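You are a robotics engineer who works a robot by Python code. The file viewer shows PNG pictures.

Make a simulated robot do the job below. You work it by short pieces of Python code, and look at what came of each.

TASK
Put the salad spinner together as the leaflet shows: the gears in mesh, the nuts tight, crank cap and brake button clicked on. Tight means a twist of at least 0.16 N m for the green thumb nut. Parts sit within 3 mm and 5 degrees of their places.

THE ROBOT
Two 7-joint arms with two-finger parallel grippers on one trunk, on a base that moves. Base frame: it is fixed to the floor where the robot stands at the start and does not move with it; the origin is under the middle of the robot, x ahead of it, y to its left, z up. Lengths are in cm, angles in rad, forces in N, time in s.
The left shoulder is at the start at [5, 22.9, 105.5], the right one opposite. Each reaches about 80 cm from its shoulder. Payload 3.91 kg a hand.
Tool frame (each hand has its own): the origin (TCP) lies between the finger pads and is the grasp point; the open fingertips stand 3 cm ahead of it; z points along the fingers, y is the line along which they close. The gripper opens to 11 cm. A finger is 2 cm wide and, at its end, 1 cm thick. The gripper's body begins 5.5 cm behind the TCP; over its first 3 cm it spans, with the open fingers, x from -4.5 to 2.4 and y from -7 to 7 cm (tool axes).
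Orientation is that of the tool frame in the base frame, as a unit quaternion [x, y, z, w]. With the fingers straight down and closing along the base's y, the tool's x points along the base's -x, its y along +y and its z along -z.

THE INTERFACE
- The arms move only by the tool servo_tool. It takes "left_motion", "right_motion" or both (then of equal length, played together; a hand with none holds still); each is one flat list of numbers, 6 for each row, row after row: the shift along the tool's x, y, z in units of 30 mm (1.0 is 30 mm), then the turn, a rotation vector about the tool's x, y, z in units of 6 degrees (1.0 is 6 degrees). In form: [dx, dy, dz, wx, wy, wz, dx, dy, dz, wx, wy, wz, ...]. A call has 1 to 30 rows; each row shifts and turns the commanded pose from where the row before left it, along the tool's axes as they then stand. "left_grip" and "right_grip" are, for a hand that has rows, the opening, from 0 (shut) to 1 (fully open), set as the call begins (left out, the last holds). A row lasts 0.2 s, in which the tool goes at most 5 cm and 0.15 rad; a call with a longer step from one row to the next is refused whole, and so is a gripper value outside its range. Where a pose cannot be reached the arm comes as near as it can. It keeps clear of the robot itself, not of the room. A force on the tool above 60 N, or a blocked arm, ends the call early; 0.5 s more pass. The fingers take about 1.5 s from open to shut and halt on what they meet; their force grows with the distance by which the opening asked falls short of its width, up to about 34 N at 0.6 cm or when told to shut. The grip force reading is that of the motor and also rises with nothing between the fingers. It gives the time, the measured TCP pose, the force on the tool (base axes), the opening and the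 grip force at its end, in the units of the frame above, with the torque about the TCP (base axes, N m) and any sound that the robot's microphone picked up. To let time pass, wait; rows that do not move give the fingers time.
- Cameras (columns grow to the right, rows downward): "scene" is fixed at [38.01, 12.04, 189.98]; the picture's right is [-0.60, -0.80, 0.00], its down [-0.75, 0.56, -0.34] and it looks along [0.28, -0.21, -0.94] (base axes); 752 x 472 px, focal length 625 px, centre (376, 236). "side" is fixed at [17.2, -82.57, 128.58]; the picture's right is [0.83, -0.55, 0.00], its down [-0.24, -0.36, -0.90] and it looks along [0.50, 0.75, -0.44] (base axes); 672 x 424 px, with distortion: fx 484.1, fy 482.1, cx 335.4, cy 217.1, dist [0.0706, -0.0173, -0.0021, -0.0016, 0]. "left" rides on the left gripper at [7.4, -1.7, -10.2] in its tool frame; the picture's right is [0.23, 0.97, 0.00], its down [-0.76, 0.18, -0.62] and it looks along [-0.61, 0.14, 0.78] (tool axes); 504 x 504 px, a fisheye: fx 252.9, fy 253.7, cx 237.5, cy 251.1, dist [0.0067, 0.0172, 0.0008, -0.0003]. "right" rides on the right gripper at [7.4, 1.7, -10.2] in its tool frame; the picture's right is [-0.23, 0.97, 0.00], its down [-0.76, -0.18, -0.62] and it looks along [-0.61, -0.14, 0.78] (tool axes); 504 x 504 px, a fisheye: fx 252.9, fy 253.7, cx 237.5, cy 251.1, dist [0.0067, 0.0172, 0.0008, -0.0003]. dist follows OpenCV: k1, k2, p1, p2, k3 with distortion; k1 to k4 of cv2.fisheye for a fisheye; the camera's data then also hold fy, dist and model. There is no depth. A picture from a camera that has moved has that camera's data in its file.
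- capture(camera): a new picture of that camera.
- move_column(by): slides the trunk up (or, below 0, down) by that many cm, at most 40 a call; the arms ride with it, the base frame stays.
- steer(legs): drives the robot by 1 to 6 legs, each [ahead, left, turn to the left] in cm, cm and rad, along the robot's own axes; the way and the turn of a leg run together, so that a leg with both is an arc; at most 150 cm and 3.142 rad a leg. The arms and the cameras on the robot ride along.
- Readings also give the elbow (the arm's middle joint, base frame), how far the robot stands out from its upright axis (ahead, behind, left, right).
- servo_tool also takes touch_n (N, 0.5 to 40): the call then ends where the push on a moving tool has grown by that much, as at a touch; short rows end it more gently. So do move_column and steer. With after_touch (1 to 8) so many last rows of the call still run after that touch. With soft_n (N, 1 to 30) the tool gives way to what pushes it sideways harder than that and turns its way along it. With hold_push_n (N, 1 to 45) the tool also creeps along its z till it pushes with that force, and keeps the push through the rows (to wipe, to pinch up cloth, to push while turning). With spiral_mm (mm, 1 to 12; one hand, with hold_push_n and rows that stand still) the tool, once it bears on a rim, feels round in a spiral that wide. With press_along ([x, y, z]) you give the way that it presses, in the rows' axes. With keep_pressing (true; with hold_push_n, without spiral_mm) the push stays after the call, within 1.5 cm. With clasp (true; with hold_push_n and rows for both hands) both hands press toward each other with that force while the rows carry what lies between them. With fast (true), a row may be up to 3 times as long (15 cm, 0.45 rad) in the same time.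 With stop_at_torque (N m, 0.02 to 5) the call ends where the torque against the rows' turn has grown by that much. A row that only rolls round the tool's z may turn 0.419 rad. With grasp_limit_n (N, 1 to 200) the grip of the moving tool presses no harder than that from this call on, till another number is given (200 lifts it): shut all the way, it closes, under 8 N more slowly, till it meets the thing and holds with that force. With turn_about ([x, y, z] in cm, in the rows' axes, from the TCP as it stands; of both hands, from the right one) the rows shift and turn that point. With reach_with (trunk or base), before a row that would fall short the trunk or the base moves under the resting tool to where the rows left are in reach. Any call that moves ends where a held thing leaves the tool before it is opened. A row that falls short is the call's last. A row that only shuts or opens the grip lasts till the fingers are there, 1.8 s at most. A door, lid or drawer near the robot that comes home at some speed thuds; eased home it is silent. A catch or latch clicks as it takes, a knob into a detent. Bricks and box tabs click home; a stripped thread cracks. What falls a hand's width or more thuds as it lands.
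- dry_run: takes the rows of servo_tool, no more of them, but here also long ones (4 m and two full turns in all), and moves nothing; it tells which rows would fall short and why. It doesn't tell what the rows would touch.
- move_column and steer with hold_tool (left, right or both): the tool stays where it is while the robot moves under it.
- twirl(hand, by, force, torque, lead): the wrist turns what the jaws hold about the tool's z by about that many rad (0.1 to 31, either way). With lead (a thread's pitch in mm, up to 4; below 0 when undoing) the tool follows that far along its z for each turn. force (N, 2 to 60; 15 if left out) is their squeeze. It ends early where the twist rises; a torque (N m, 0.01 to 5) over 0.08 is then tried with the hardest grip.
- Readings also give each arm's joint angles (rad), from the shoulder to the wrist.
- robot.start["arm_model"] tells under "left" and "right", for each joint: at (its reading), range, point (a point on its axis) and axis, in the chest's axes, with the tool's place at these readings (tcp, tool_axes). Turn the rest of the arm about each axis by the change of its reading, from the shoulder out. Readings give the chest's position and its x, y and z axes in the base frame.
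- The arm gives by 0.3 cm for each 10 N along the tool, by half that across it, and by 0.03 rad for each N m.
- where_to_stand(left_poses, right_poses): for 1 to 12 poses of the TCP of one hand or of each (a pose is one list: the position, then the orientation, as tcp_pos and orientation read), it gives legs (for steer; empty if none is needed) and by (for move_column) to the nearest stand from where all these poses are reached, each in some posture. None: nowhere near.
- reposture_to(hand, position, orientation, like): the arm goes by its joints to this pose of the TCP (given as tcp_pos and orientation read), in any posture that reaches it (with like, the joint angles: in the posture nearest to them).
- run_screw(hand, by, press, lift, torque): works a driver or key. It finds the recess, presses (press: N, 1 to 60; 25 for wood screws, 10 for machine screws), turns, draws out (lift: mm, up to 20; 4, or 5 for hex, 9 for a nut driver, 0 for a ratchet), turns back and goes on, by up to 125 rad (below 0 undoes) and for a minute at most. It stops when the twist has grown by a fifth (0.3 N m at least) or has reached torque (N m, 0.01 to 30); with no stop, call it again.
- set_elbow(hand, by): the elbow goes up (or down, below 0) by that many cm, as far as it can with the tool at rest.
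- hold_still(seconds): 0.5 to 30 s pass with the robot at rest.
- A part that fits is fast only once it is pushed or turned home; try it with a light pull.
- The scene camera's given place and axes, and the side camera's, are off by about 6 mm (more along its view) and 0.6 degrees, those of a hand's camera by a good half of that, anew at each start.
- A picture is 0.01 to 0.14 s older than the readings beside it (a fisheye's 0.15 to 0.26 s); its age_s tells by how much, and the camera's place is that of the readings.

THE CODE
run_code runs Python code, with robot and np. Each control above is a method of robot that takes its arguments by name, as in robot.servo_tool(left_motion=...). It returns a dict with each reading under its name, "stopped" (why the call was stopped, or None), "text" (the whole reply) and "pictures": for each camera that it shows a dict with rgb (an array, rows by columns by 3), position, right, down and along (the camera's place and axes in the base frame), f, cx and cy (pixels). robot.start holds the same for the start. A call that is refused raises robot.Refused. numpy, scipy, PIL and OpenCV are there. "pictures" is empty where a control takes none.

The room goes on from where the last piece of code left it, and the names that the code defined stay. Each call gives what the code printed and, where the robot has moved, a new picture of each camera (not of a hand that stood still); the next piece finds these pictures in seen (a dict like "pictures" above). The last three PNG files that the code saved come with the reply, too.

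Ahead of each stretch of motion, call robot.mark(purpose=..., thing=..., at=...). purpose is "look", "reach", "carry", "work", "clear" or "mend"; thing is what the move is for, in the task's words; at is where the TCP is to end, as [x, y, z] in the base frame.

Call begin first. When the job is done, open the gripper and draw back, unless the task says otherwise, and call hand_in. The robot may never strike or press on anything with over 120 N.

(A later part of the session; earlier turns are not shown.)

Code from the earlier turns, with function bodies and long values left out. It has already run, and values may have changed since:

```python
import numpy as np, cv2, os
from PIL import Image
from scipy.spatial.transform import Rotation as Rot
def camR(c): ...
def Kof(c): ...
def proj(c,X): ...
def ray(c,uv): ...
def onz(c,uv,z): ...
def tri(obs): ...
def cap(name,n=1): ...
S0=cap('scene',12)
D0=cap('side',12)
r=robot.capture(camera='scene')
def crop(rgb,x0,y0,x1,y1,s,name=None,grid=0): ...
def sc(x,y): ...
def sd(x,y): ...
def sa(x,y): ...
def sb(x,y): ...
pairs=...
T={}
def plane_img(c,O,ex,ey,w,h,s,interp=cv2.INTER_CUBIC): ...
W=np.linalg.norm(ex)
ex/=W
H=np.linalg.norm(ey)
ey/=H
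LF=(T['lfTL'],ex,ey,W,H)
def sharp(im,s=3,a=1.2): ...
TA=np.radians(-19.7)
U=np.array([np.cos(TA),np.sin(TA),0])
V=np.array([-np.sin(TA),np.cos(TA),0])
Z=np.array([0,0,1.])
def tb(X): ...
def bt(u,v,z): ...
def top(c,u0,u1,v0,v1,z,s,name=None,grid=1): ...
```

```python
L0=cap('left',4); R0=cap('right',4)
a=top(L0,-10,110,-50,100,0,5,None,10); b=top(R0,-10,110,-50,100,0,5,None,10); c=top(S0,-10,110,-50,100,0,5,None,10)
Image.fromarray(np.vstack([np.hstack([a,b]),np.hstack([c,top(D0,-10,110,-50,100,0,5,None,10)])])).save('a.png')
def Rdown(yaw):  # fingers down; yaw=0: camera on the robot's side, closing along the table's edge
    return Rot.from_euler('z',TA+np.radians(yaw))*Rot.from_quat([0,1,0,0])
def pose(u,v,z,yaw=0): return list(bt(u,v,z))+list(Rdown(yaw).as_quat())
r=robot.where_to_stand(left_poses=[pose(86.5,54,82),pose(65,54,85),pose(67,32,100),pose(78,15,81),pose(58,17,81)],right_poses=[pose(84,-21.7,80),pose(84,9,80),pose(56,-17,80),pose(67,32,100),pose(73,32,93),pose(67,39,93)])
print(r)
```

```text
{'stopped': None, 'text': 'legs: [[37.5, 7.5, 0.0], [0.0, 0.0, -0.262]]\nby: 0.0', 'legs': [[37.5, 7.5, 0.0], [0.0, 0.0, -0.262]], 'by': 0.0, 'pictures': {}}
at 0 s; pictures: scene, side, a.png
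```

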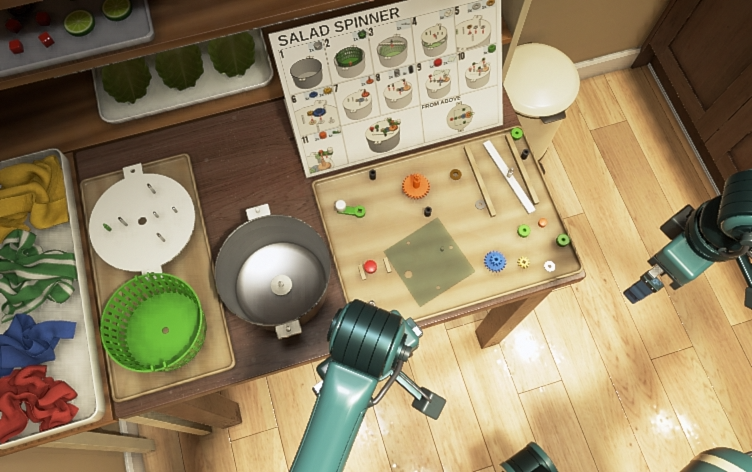

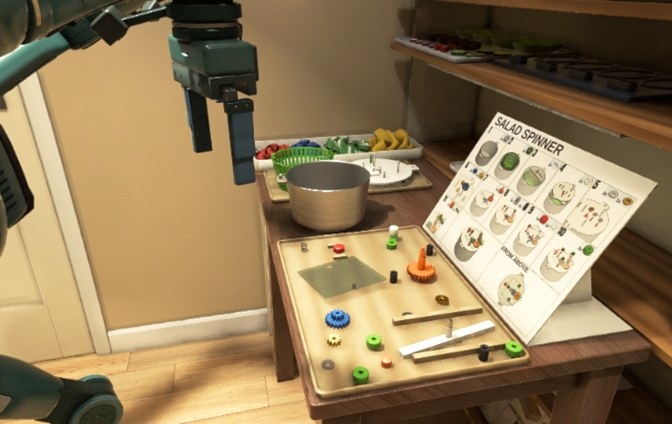

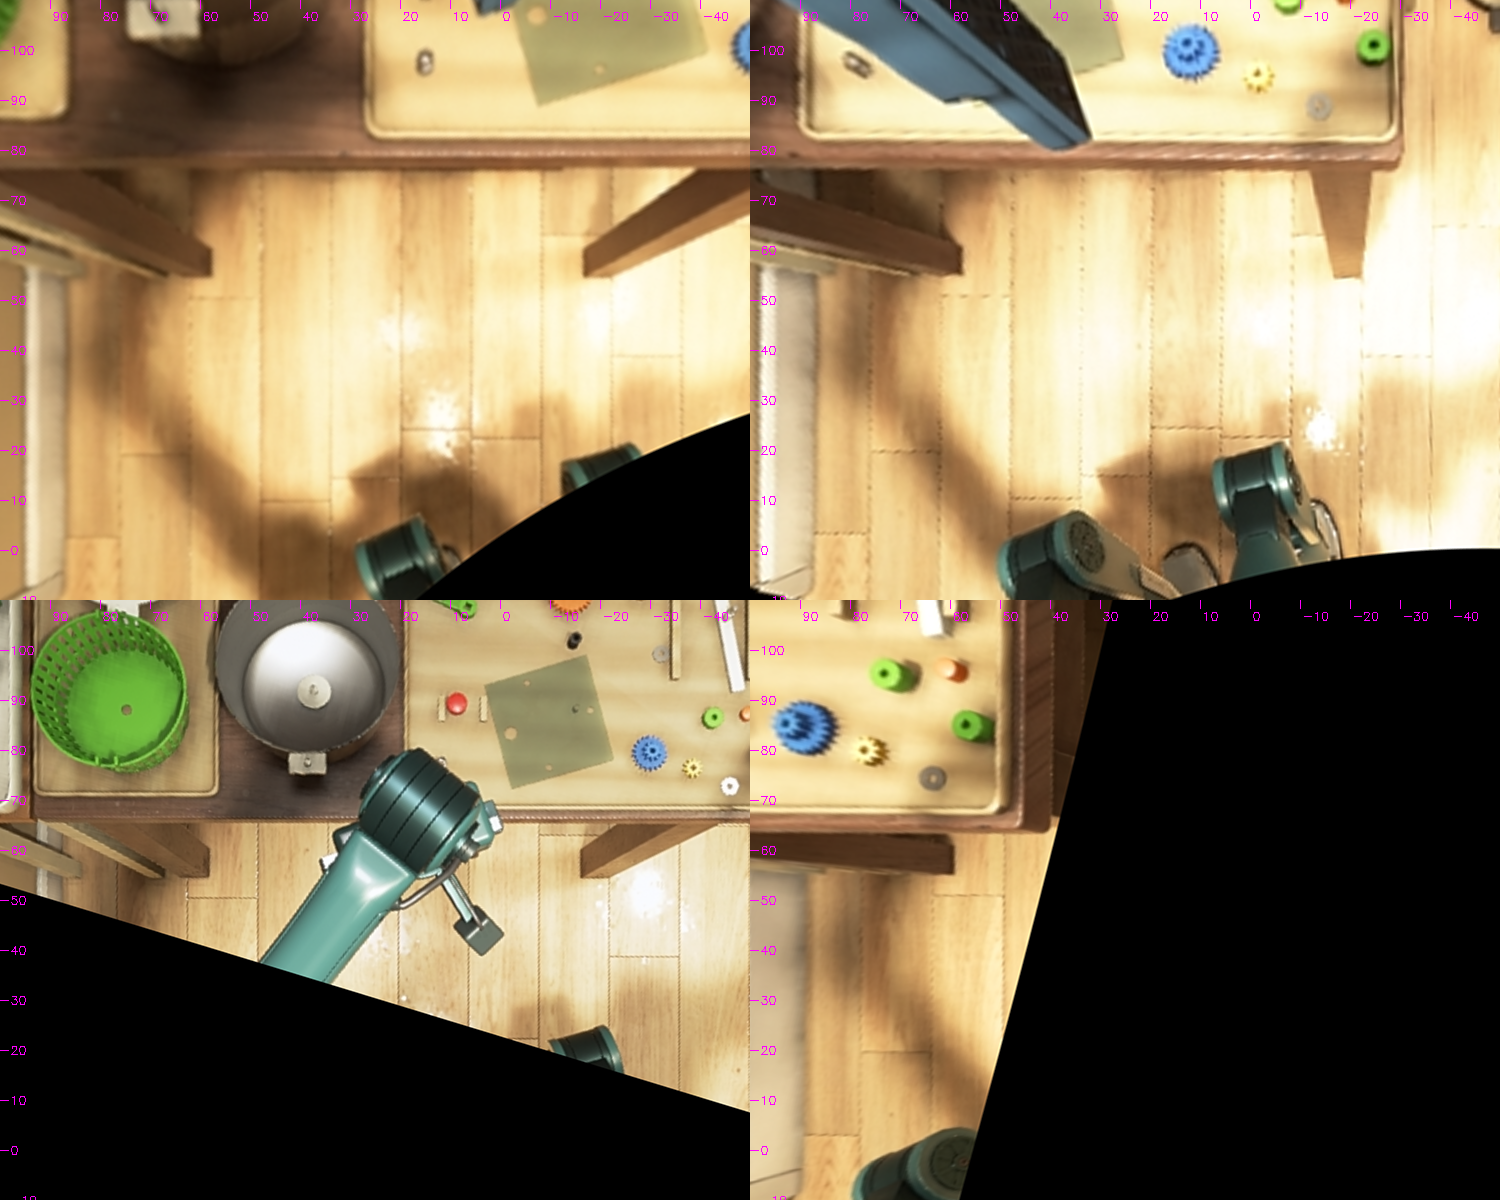

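```python
crop(D0['rgb'],150,0,290,200,5,'a.png',20)
from scipy.optimize import least_squares
def circ3(C,r,n=90,N=None):
    t=np.linspace(0,2*np.pi,n,endpoint=False); 
    if N is None: a,b=U,V
    else:
        N=np.array(N,float); N/=np.linalg.norm(N); a=np.cross(V,N); a/=np.linalg.norm(a); b=np.cross(N,a)
    return np.array(C)+r*(np.cos(t)[:,None]*a+np.sin(t)[:,None]*b)
def fitcirc(obs,C0,r0):
    def res(p):
        out=[]
        for c,uv in obs:
            d=ray(c,uv); X=onz(c,uv,p[2]); e=np.linalg.norm(X[:,:2]-p[:2],axis=1)-p[3]
            n=(X-p[:3]); n/=np.linalg.norm(n,axis=1)[:,None]
            t=np.cross(Z,n); m=np.cross(t,d); m/=np.linalg.norm(m,axis=1)[:,None]
            out+=list(e*np.abs((m*n).sum(1)))
        return out
    s=least_squares(res,list(C0)+[r0]); return tb(s.x[:3]).round(2),round(s.x[3],2),np.std(s.fun).round(3)
print('bowl rim',fitcirc([(S0,[sa(*p) for p in [(582,520),(650,380),(830,301),(980,360),(1040,490),(985,650),(790,742),(640,685)]]),(D0,[sb(*p) for p in [(217,275),(470,185),(724,272),(470,366),(300,342),(640,335)]])],bt(67,32,88),10))
print('basket rim',fitcirc([(S0,[sa(*p) for p in [(126,760),(180,615),(360,535),(490,605),(525,700),(470,835),(290,925),(170,875)]]),(D0,[sb(*p) for p in [(132,160),(320,104),(200,122),(440,115),(502,150),(200,207)]])],bt(65,54,85),8))
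print('lid',fitcirc([(S0,[sa(*p) for p in [(77,350),(130,220),(330,135),(450,185),(499,300),(450,430),(250,524),(130,480)]]),(D0,[sb(*p) for p in [(760,172),(900,182),(975,240),(900,298),(760,320)]])],bt(86,54,79),10))
for nm,p,z in [('bowl floor disc',sa(846,580),77.2),('basket hole',sa(381,762),77.2),('basket floor L',sa(228,770),77.2),('basket floor top',sa(400,612),77.2),('bowl floor L',sa(668,590),76.8),('bowl floor R',sa(1022,570),76.8),('pinF',sa(750,278),89),('lidhole',sa(289,324),79.2)]:
    print(nm,tb(onz(S0,p,z)).round(2))
crop(S0['rgb'],80,155,210,285,8,'b.png',20)
crop(D0['rgb'],340,145,440,200,12,'c.png',20)
```

```text
bowl rim (array([67.34, 31.84, 88.02]), np.float64(9.8), np.float64(0.216))
basket rim (array([65.31, 54.07, 85.3 ]), np.float64(8.4), np.float64(0.222))
lid (array([86.75, 53.97, 79.64]), np.float64(10.07), np.float64(0.281))
bowl floor disc [67.31 31.86 77.2 ]
basket hole [65.14 54.19 77.2 ]
basket floor L [66.81 60.92 77.2 ]
basket floor top [71.86 52.08 77.2 ]
bowl floor L [69.4  39.98 76.8 ]
bowl floor R [65.5  23.87 76.8 ]
pinF [78.1  31.77 89.  ]
lidhole [86.7  54.06 79.2 ]
at 0 s; pictures: a.png, b.png, c.png
```

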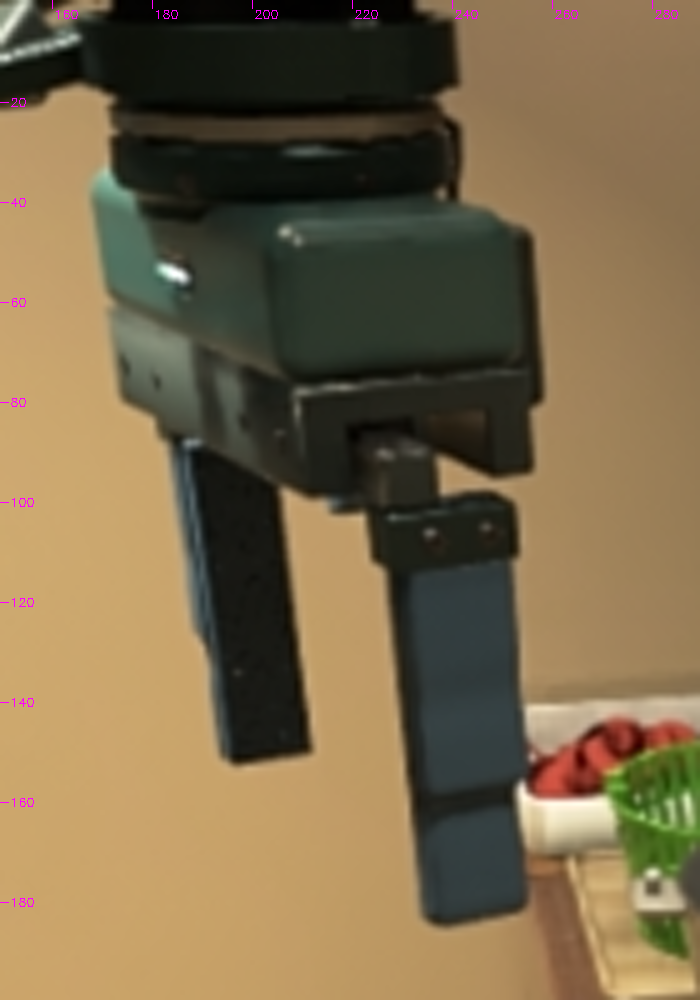

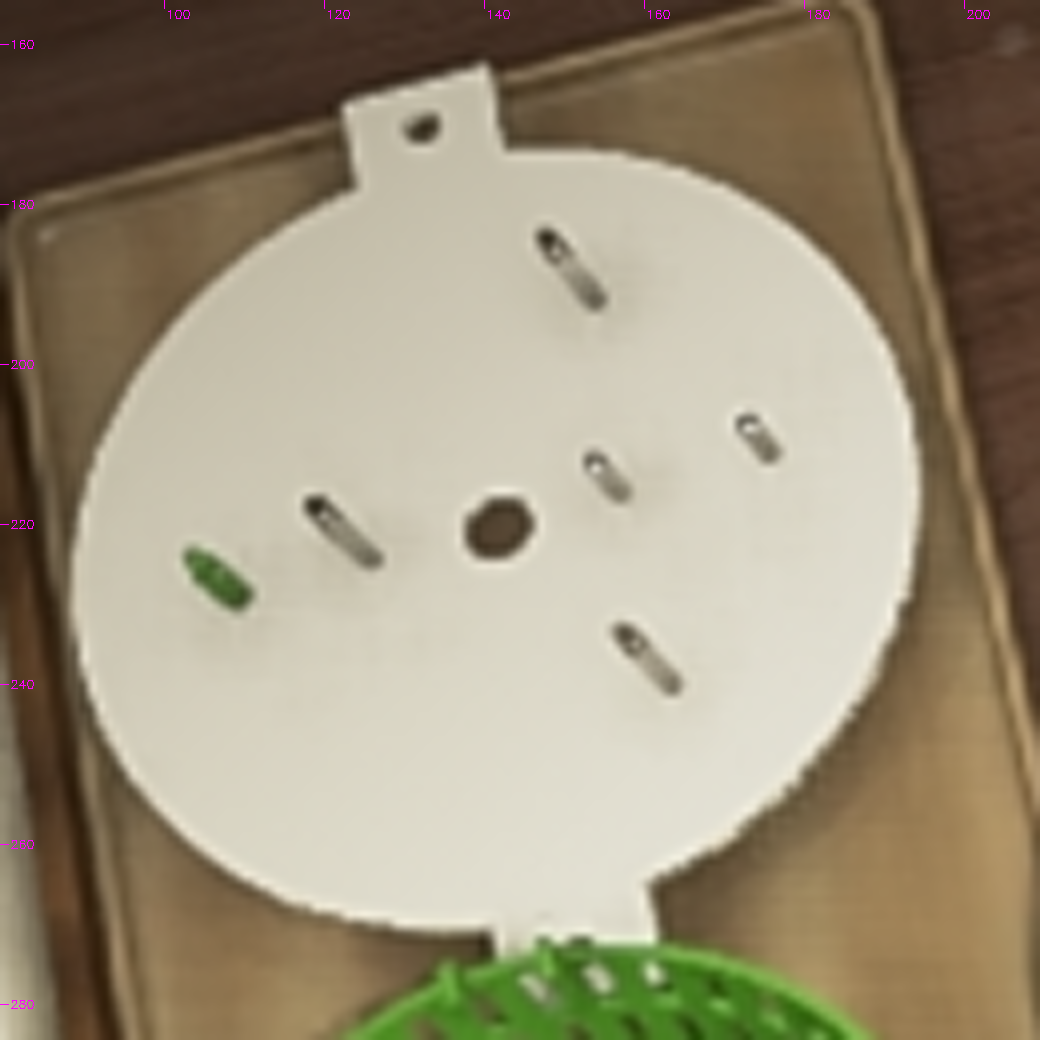

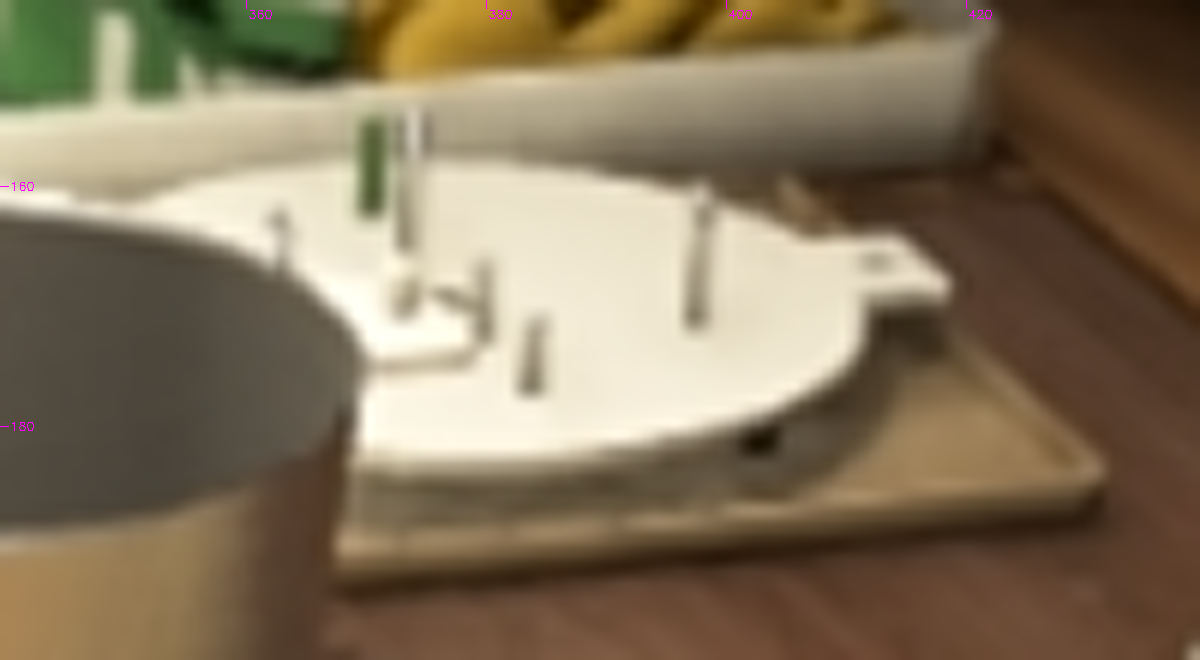

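```python
ST=dict(robot.start)
def upd(r):
    global ST
    ST=dict(ST); ST.update({k:v for k,v in r.items()}); return r
tgt=bt(30,20.5,0)[:2]-np.array([-0.13,0.32]); th=TA-0.001
Vm=np.array([[np.sin(th)/th,-(1-np.cos(th))/th],[(1-np.cos(th))/th,np.sin(th)/th]])
al=np.linalg.solve(Vm,tgt); print(al)
robot.mark(purpose='reach',thing='basket',at=[float(x) for x in bt(77.5,26.5,111.9)])
r=upd(robot.steer(legs=[[float(al[0]),float(al[1]),float(th)]])); print(r['text'])
print(tb(list(r['robot x, y, heading'][:2])+[0]))
```

```text
[33.40538763 14.86283466]
time: 2.4
left_tcp_pos: [81.57, -1.81, 111.93]
left_orientation: [0.173, 0.985, 0.0, 0.0]
left_wrist_force: [0.6, -0.7, 0.8]
left_torque: [-0.03, -0.02, -0.01]
left_grip_width: 11.0
left_gripper_force: 0.1
left_joint angles: [2.072, 0.264, -1.51, 1.208, -1.168, 1.909, -2.112]
left_elbow: [74.63, 25.58, 119.88]
right_tcp_pos: [56.0, -34.38, 113.02]
right_orientation: [0.174, 0.985, 0.0, 0.0]
right_wrist_force: [0.3, 0.2, -0.2]
right_torque: [0.01, -0.01, 0.02]
right_grip_width: 10.99
right_gripper_force: 0.1
right_joint angles: [-0.138, 2.192, 0.625, 1.801, -0.852, 1.791, -2.583]
right_elbow: [27.43, -38.92, 124.01]
trunk travel left (down, up): [-27.5, 22.8]
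robot x, y, heading: [35.02, 8.72, -0.349]
stands out: [52.3, 29.5, 35.4, 54.8]
chest position: [34.92, 8.86, 105.61]
chest axes: [[0.9399, -0.3414, 0.0004], [0.3414, 0.9399, 0.0002], [-0.0005, -0.0001, 1.0]]
[30.03082783 20.0146991   0.        ]
at 2 s; pictures: scene, right, left, side
```

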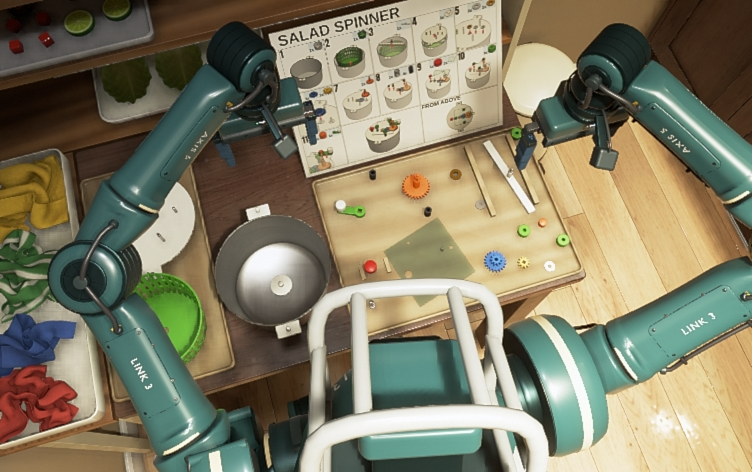

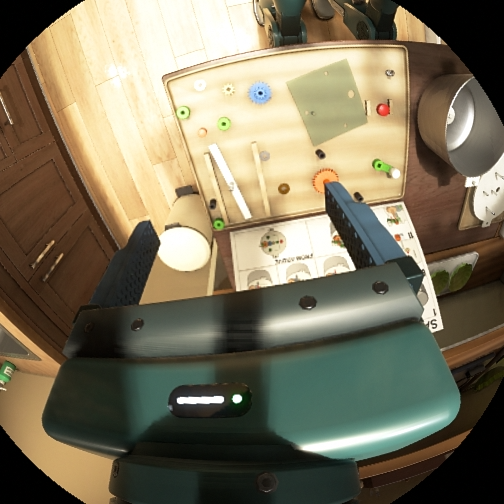

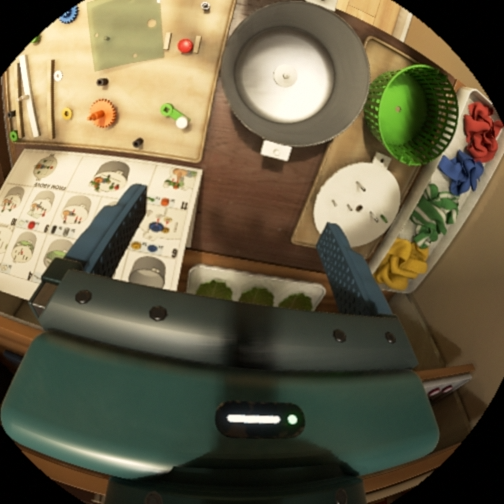

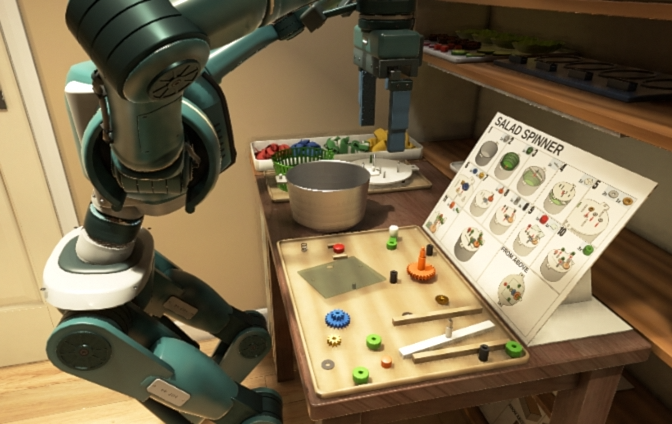

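```python
print({k:v for k,v in ST.items() if k not in('pictures','text','arm_model')})
VIEWS=[]
def look(h,n=3,tag=''):
    c=cap(h,n); c['hand']=h; c['tag']=tag; c.pop('all')
    if h in('left','right'):
        c['tcp']=np.array(ST[h+'_tcp_pos']); c['q']=np.array(ST[h+'_orientation']); c['j']=np.array(ST[h+'_joint angles']); c['chest']=(np.array(ST['chest position']),np.array(ST['chest axes'])); c['w']=ST[h+'_grip_width']
    c['raw']={k:np.array(c[k]) for k in('position','right','down','along')}
    VIEWS.append(c); return c
L1=look('left',4); R1=look('right',4)
for c in (L1,R1):
    Rt=Rot.from_quat(c['q']).as_matrix(); print(c['position'],Rt.T@(c['position']-c['tcp']),(camR(c)@Rt).round(4))
top(L1,50,102,10,68,77,22,'a.png',5); top(R1,50,92,-26,24,77,26,'b.png',5)
Image.fromarray(sharp(plane_img(L1,*LF,30),4,.6)).save('c.png')
```

```text
{'stopped': None, 'time': 2.4, 'left_tcp_pos': [81.57, -1.81, 111.93], 'left_orientation': [0.173, 0.985, 0.0, 0.0], 'left_wrist_force': [0.6, -0.7, 0.8], 'left_torque': [-0.03, -0.02, -0.01], 'left_grip_width': 11.0, 'left_gripper_force': 0.1, 'left_joint angles': [2.072, 0.264, -1.51, 1.208, -1.168, 1.909, -2.112], 'left_elbow': [74.63, 25.58, 119.88], 'right_tcp_pos': [56.0, -34.38, 113.02], 'right_orientation': [0.174, 0.985, 0.0, 0.0], 'right_wrist_force': [0.3, 0.2, -0.2], 'right_torque': [0.01, -0.01, 0.02], 'right_grip_width': 10.99, 'right_gripper_force': 0.1, 'right_joint angles': [-0.138, 2.192, 0.625, 1.801, -0.852, 1.791, -2.583], 'right_elbow': [27.43, -38.92, 124.01], 'trunk travel left (down, up)': [-27.5, 22.8], 'robot x, y, heading': [35.02, 8.72, -0.349], 'stands out': [52.3, 29.5, 35.4, 54.8], 'chest position': [34.92, 8.86, 105.61], 'chest axes': [[0.9399, -0.3414, 0.0004], [0.3414, 0.9399, 0.0002], [-0.0005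, -0.0001, 1.0]]}
[ 74.11  -0.96 122.04] [  7.30317197  -1.74292259 -10.11      ] [[ 2.250e-01  9.743e-01  5.000e-04]
 [-7.620e-01  1.763e-01 -6.231e-01]
 [-6.073e-01  1.399e-01  7.822e-01]]
[ 49.67 -29.94 123.16] [  7.46807886   2.00257287 -10.14      ] [[-2.291e-01  9.734e-01  9.000e-04]
 [-7.608e-01 -1.785e-01 -6.239e-01]
 [-6.073e-01 -1.436e-01  7.814e-01]]
at 2 s; pictures: a.png, b.png, c.png
```

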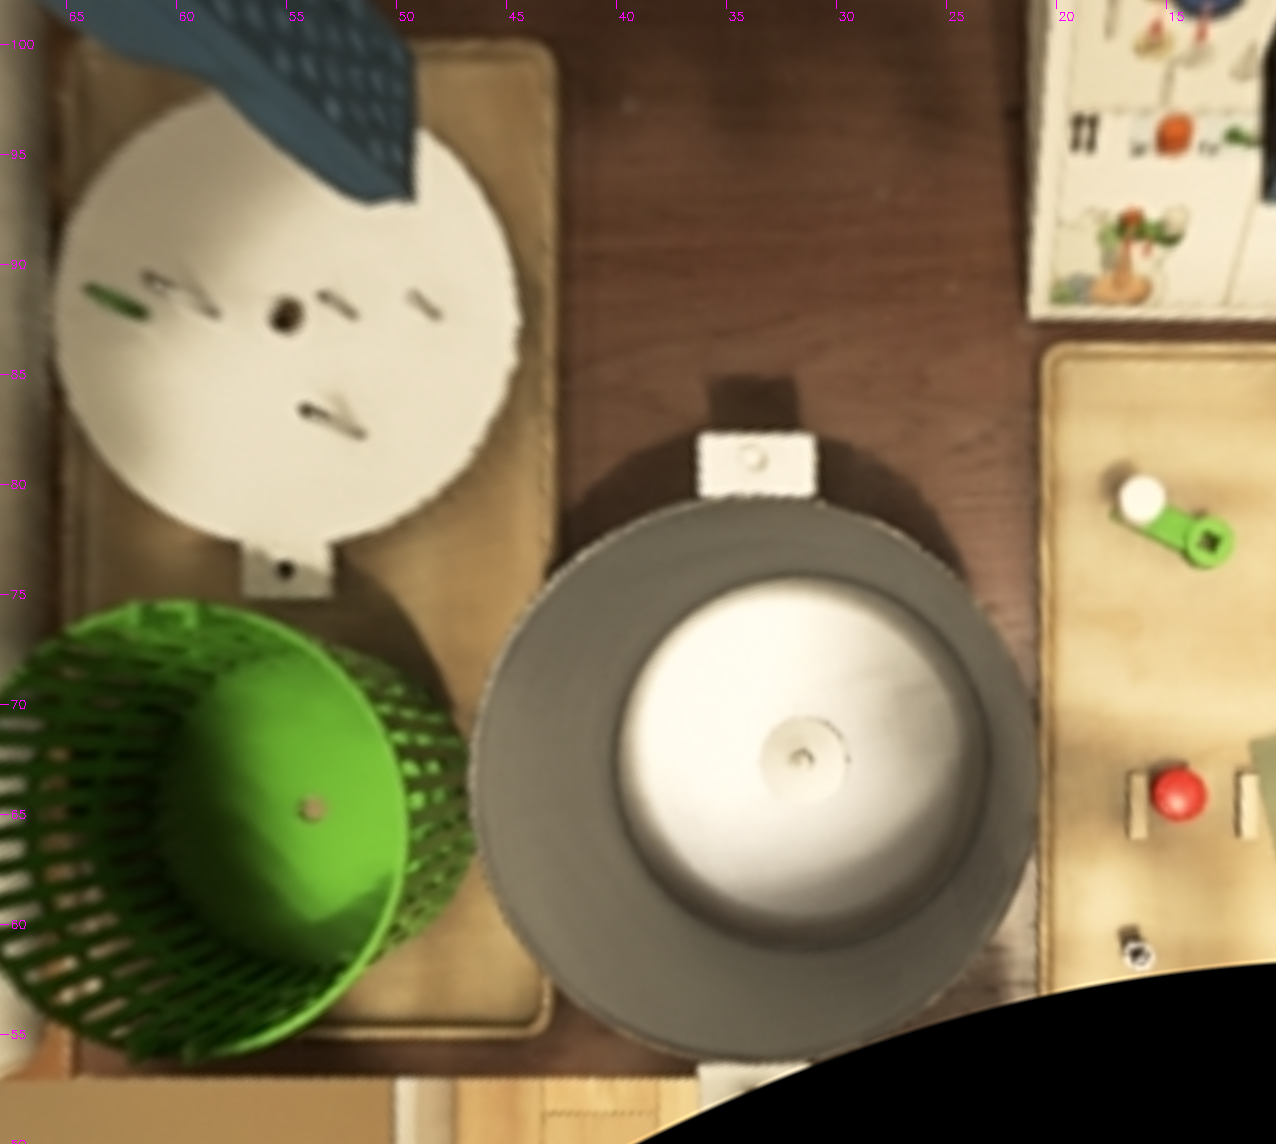

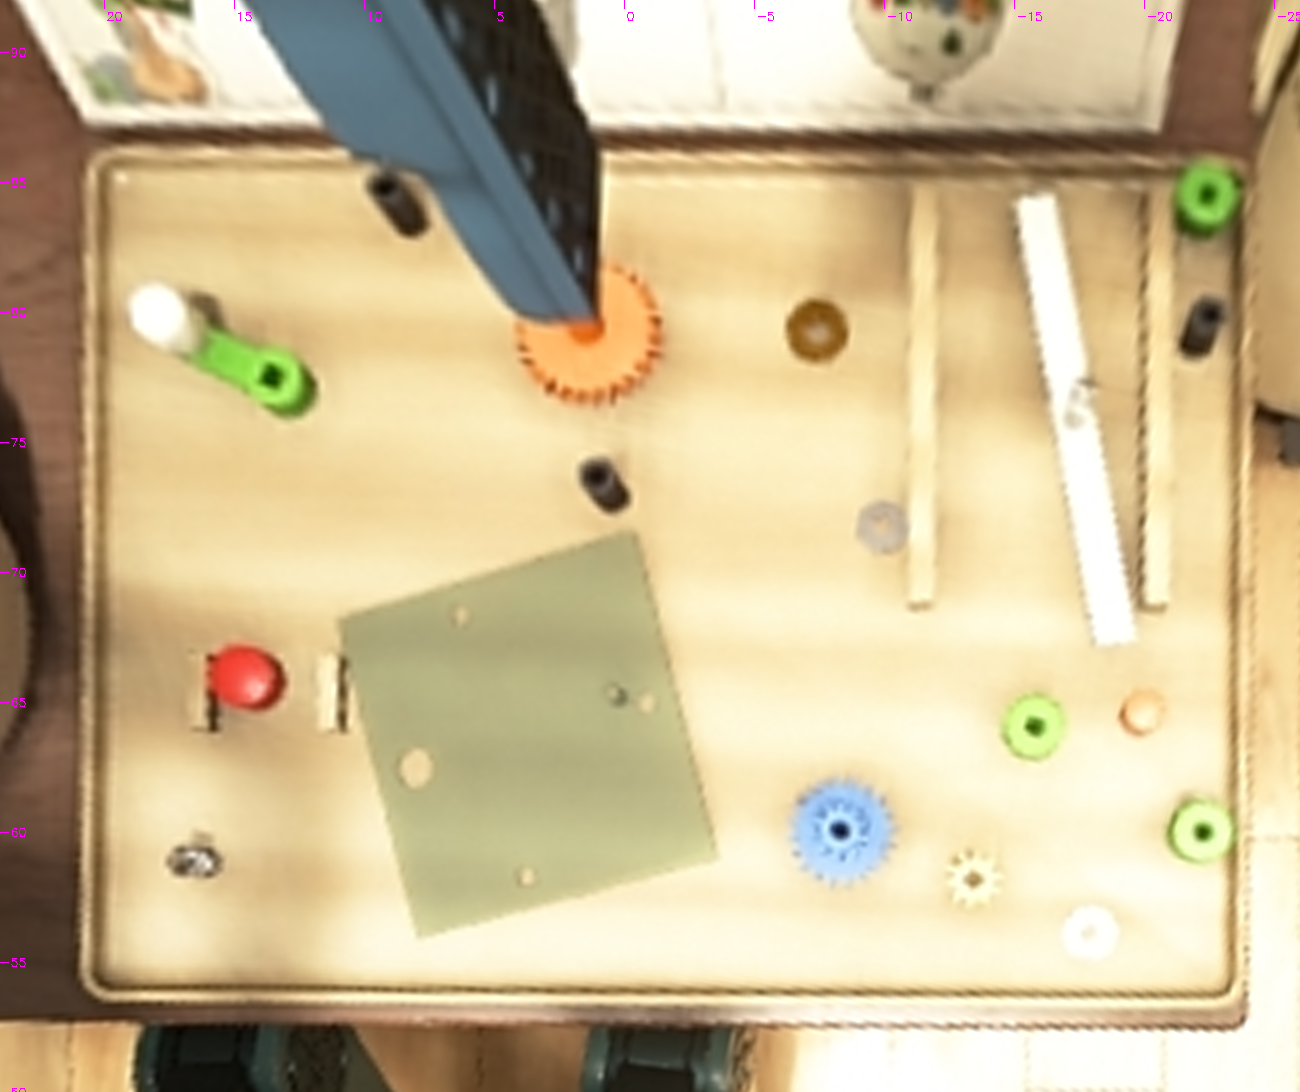

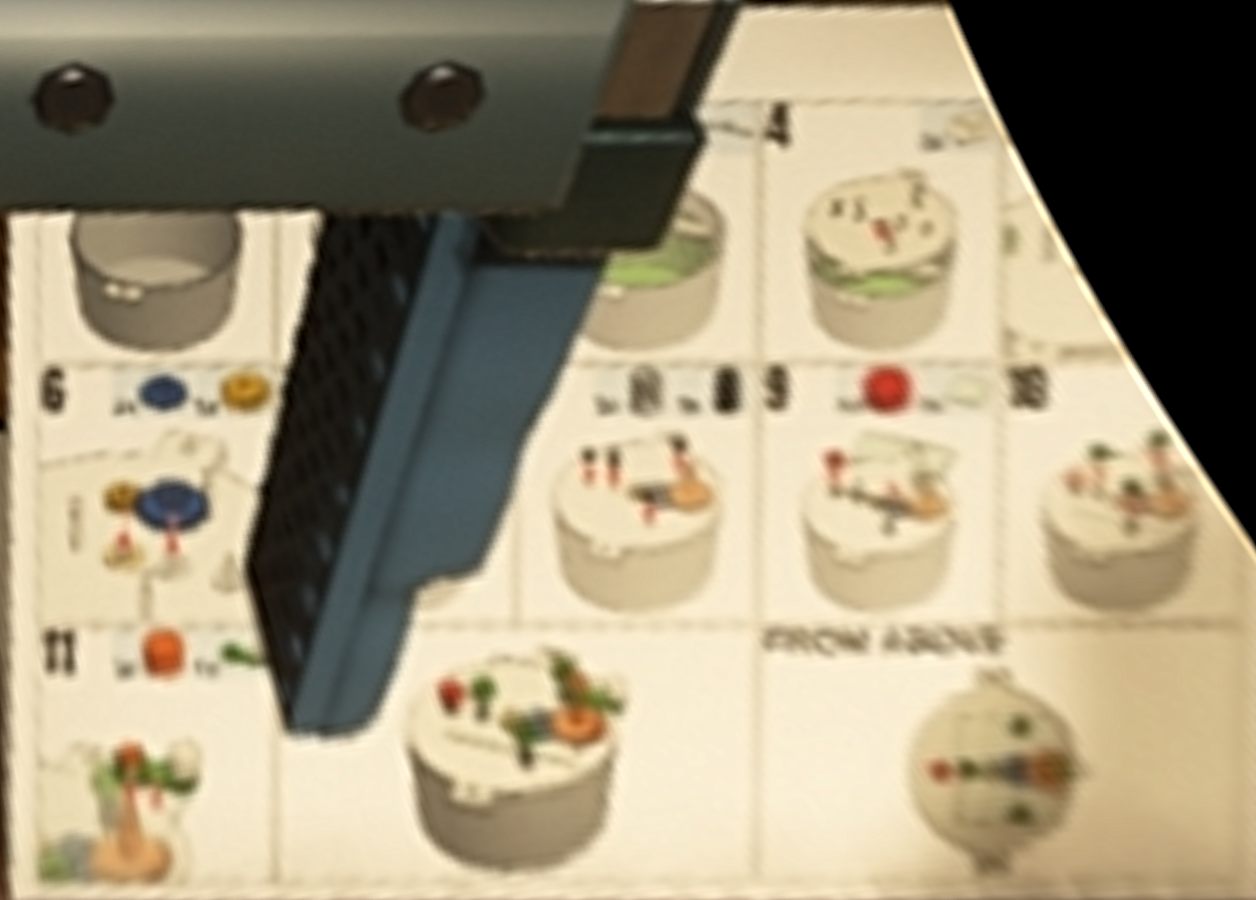

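```python
def nomcam(h):
    s=-1 if h=='left' else 1
    p=np.array([7.4,1.7*s,-10.2]); 
    al=np.array([-0.6074,-0.1418*s,0.7816]); al/=np.linalg.norm(al)
    ri=np.array([-0.2273*s,0.9738,0]); ri-=al*(ri@al); ri/=np.linalg.norm(ri)
    return p,np.array([ri,np.cross(al,ri),al])
MOUNT={h:nomcam(h) for h in('left','right')}
def toolcam(c,m=None):
    p,R=m or MOUNT[c['hand']]; d=dict(c); d['position']=p; d['right'],d['down'],d['along']=R; return d
def gridimg(c,O,ex,ey,a0,a1,b0,b1,s,name=None,step=1,lines=False):
    ex=np.array(ex,float); ey=np.array(ey,float)
    im=plane_img(c,np.array(O)+a0*ex+b0*ey,ex,ey,a1-a0,b1-b0,s).copy()
    for a in np.arange(np.ceil(a0/step)*step,a1,step):
        x=int(round((a-a0)*s-.5)); cv2.line(im,(x,0),(x,im.shape[0] if lines else 8),(255,0,255),1); cv2.putText(im,'%g'%round(a,2),(x+2,20),0,.4,(255,0,255),1)
    for b in np.arange(np.ceil(b0/step)*step,b1,step):
        y=int(round((b-b0)*s-.5)); cv2.line(im,(0,y),(im.shape[1] if lines else 8,y),(255,0,255),1); cv2.putText(im,'%g'%round(b,2),(10,y-2),0,.4,(255,0,255),1)
    if name: Image.fromarray(im).save(name)
    return im
def gam(c,g=.6):
    d=dict(c); d['rgb']=(255*(c['rgb']/255.)**g).astype(np.uint8); return d
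gridimg(gam(toolcam(L1)),[1,0,0],[0,1,0],[0,0,1],-9,9,-6,5,75,'a.png',1,True)
gridimg(gam(toolcam(R1)),[1,0,0],[0,1,0],[0,0,1],-9,9,-6,5,75,'b.png',1,True)
r=robot.capture(camera='left'); print(r.keys(), r['pictures']['left']['position'], seen['left']['position'], seen['right']['position'])
```

```text
dict_keys(['stopped', 'text', 'taken', 'pictures']) [ 74.11  -0.96 122.04] [ 74.11  -0.96 122.04] [ 49.67 -29.94 123.16]
at 2 s; pictures: a.png, b.png
```

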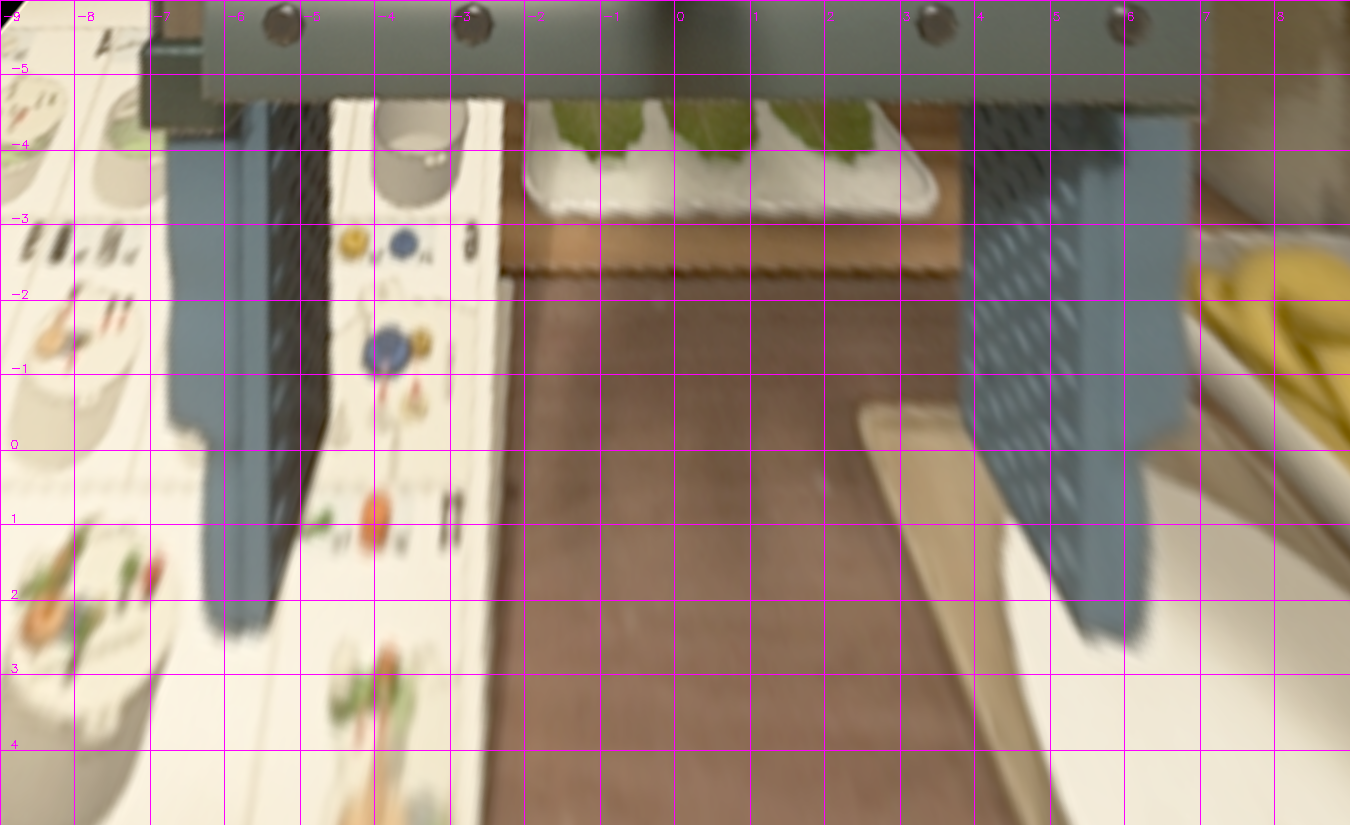

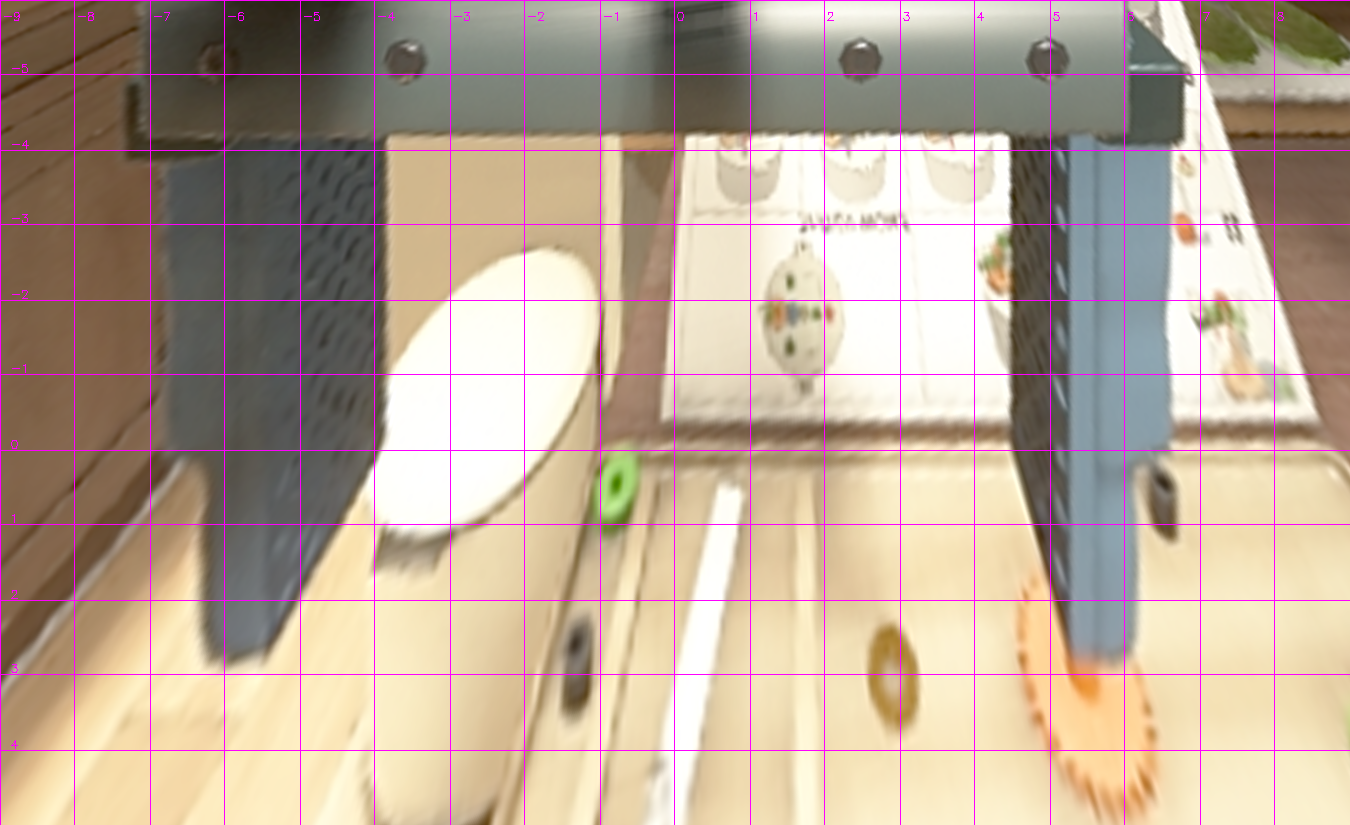

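```python
from scipy.spatial.transform import Slerp
AM=robot.start['arm_model']
def fk(h,j):
    m=AM[h]; R=np.eye(3); t=np.zeros(3); pts=[]
    for i in range(7):
        pts.append(R@np.array(m['point'][i])+t)
        a=np.array(m['axis'][i]); a/=np.linalg.norm(a); p=np.array(m['point'][i])
        Ri=Rot.from_rotvec(a*(j[i]-m['at'][i])).as_matrix()
        t=t+R@(p-Ri@p); R=R@Ri
    return R@np.array(m['tcp'])+t, R@np.array(m['tool_axes']).T, pts
def fkb(h,s=None):
    s=s or ST; p,R,_=fk(h,s[h+'_joint angles']); C=np.array(s['chest axes']).T
    return np.array(s['chest position'])+C@p, Rot.from_matrix(C@R)
def meas(h): return np.array(ST[h+'_tcp_pos']),Rot.from_quat(ST[h+'_orientation'])
def ang(R):  # yaw (deg) and tilt vector (table axes, deg)
    x=tb(R.apply([1,0,0])); z=tb(R.apply([0,0,1])); return round(np.degrees(np.arctan2(-x[1],-x[0])),2),np.degrees(z[:2]).round(2)
CMD={}
for h in('left','right'):
    p,R=fkb(h); m,Rm=meas(h); print(h,tb(p).round(2),ang(R),tb(m).round(2),ang(Rm)); CMD[h]=((p+m)/2,R)
LOG=[]
def path(h,wps,speed=3.6,rspeed=7.5,n=None,blend=4.,start=None):
    # wps: list of (table pos, Rotation or None); corners are rounded; eased in and out
    p0,R0=start or CMD[h]; Ps=[p0]; Rs=[R0]
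    for p,R in wps: Ps.append(bt(*p)); Rs.append(R if R is not None else None)
    Ps=np.array(Ps); d=np.r_[0,np.cumsum(np.maximum(np.linalg.norm(np.diff(Ps,axis=0),axis=1),1e-3))]
    if Rs[-1] is None: Rs[-1]=[r for r in Rs if r is not None][-1]
    ki=[i for i,r in enumerate(Rs) if r is not None]; sl=Slerp(d[ki],Rot.concatenate([Rs[i] for i in ki]))
    s=np.linspace(0,d[-1],400); P=np.stack([np.interp(s,d,Ps[:,k]) for k in range(3)],1)
    for i in range(1,len(Ps)-1):
        b=min(blend,(d[i]-d[i-1])*(.5 if i>1 else .7),(d[i+1]-d[i])*(.5 if i<len(Ps)-2 else .7)); m=(s>d[i]-b)&(s<d[i]+b); t=((s[m]-d[i]+b)/(2*b))[:,None]
        A=np.array([np.interp(d[i]-b,d,Ps[:,k]) for k in range(3)]); B=np.array([np.interp(d[i]+b,d,Ps[:,k]) for k in range(3)])
        P[m]=(1-t)**2*A+2*t*(1-t)*Ps[i]+t*t*B
    Q=sl(s); dp=np.linalg.norm(np.diff(P,axis=0),axis=1); dr=np.degrees((Q[:-1].inv()*Q[1:]).magnitude())
    cost=np.r_[0,np.cumsum(np.maximum(np.maximum(dp/speed,dr/rspeed),1e-9))]
    e=.25
    N=n or int(min(30,max(2,np.ceil(cost[-1]/(1-e)))))
    if N>=20: e=min(e,max(.06,1-cost[-1]/N))
    t=np.arange(1,N+1)/N; f=np.where(t<e,t*t/(2*e),np.where(t>1-e,(1-e)-(1-t)**2/(2*e),t-e/2))/(1-e)
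    ss=np.clip(np.interp(f*cost[-1],cost,s),0,d[-1])
    return [(np.array([np.interp(x,s,P[:,k]) for k in range(3)]),sl(x)) for x in ss]
def rows(h,poses,start=None):
    p,R=start or CMD[h]; out=[]
    for q,Q in poses:
        out+=list(R.inv().apply(q-p)/3)+list(np.degrees((R.inv()*Q).as_rotvec())/6); p,R=q,Q
    return [round(float(x),5) for x in out]
def show(h):
    m,Rm=meas(h); p,R=fkb(h)
    print(h,'cmd',tb(CMD[h][0]).round(2),*ang(CMD[h][1]),'| meas',tb(m).round(2),*ang(Rm),'| fk',tb(p).round(2),*ang(R),'| F',tb(ST[h+'_wrist_force']).round(1),'T',tb(ST[h+'_torque']).round(2),'w',ST[h+'_grip_width'],'gf',ST[h+'_gripper_force'],'j',ST[h+'_joint angles'])
def extra(r):
    keys=set(k for k in robot.start)
    for ln in r['text'].split('\n'):
        if ln.split(':')[0] not in keys: print('   >',ln)
def run(plan,grip={},quiet=False,**kw):
    a={}; N=max(len(v) for v in plan.values())
    for h,ps in plan.items():
        ps=list(ps)+[ps[-1]]*(N-len(ps)); a[h+'_motion']=rows(h,ps)
        if h in grip: a[h+'_grip']=float(np.clip(grip[h]/11,0,1))
    r=upd(robot.servo_tool(**a,**kw))
    for h,ps in plan.items():
        CMD[h]=ps[-1]
        if r['stopped'] or 'hold_push_n' in kw or 'soft_n' in kw: CMD[h]=meas(h)
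        if not quiet: show(h)
    LOG.append(({h:CMD[h] for h in CMD},{k:v for k,v in r.items() if k!='pictures'}))
    if not quiet: print('t',r['time'],'stopped',r['stopped'],'chest',tb(r['chest position']).round(2)); extra(r)
    return r
def dry(plan):
    N=max(len(v) for v in plan.values())
    print(N,robot.dry_run(**{h+'_motion':rows(h,list(ps)+[ps[-1]]*(N-len(ps))) for h,ps in plan.items()})['text'])
def mark(purpose,thing,p): robot.mark(purpose=purpose,thing=thing,at=[round(float(x),2) for x in bt(*p)])
BK=np.array([65.2,53.9]); PS=50
yv=np.array([-np.sin(np.radians(PS)),np.cos(np.radians(PS))]); g=BK+8.3*yv; print(g)
pl=path('left',[((g[0]+2,g[1]-4,103),None),((g[0],g[1],92.5),Rdown(PS))])
dry({'left':pl})
pr=path('right',[((75.5,-17,90),Rdown(-80))]); dry({'right':pr})
pr=path('right',[((75.5,-17,90),Rdown(-170))]); dry({'right':pr})
```

```text
left [ 77.61  25.9  112.05] (np.float64(-0.2), array([0.04, 0.05])) [ 77.41  25.79 111.93] (np.float64(-0.22), array([0., 0.]))
right [ 64.35 -13.41 113.05] (np.float64(-0.28), array([ 0.07, -0.02])) [ 64.31 -13.49 113.02] (np.float64(-0.34), array([0., 0.]))
[58.84183112 59.23513716]
17 every row is in reach
15 every row is in reach
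30 every row is in reach
at 2 s; pictures: scene, side
```

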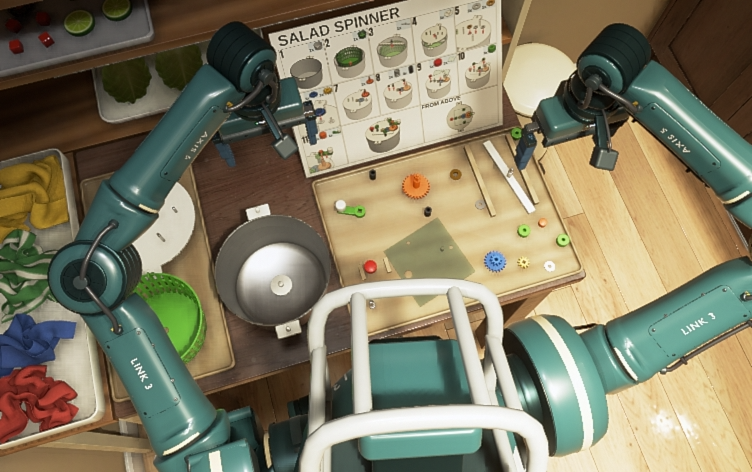

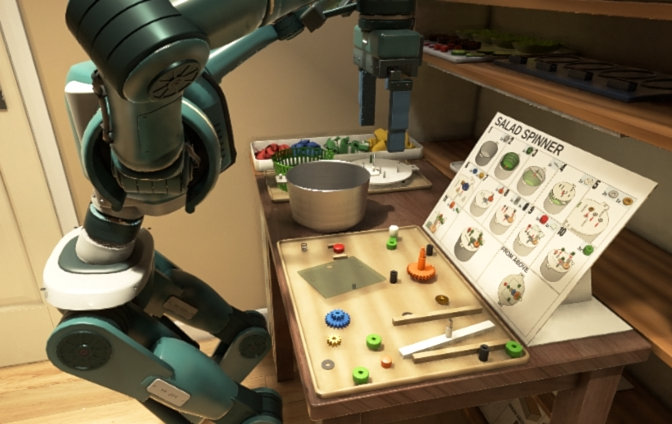

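```python
mark('reach','basket',(g[0],g[1],87.2))
r=run({'left':pl},{'left':2.4})
L2=look('left',3)
crop(L2['rgb'],0,0,504,330,2.6,'a.png',20)
```

```text
left cmd [58.84 59.24 92.5 ] 50.0 [ 0. -0.] | meas [59.   59.43 92.47] 49.97 [-0.19 -0.13] | fk [58.88 59.4  92.36] 49.92 [-0.01 -0.11] | F [ 0.3 -0.1 -0.8] T [0.   0.02 0.  ] w 2.36 gf 0.1 j [2.051, 1.693, -1.794, 2.262, -1.449, 1.801, -1.676]
t 6.3 stopped None chest [ 29.8   20.22 105.5 ]
   > left joints allow a turn about the tool's z of: [1.222, -4.538]
at 6 s; pictures: scene, left, side, a.png
```

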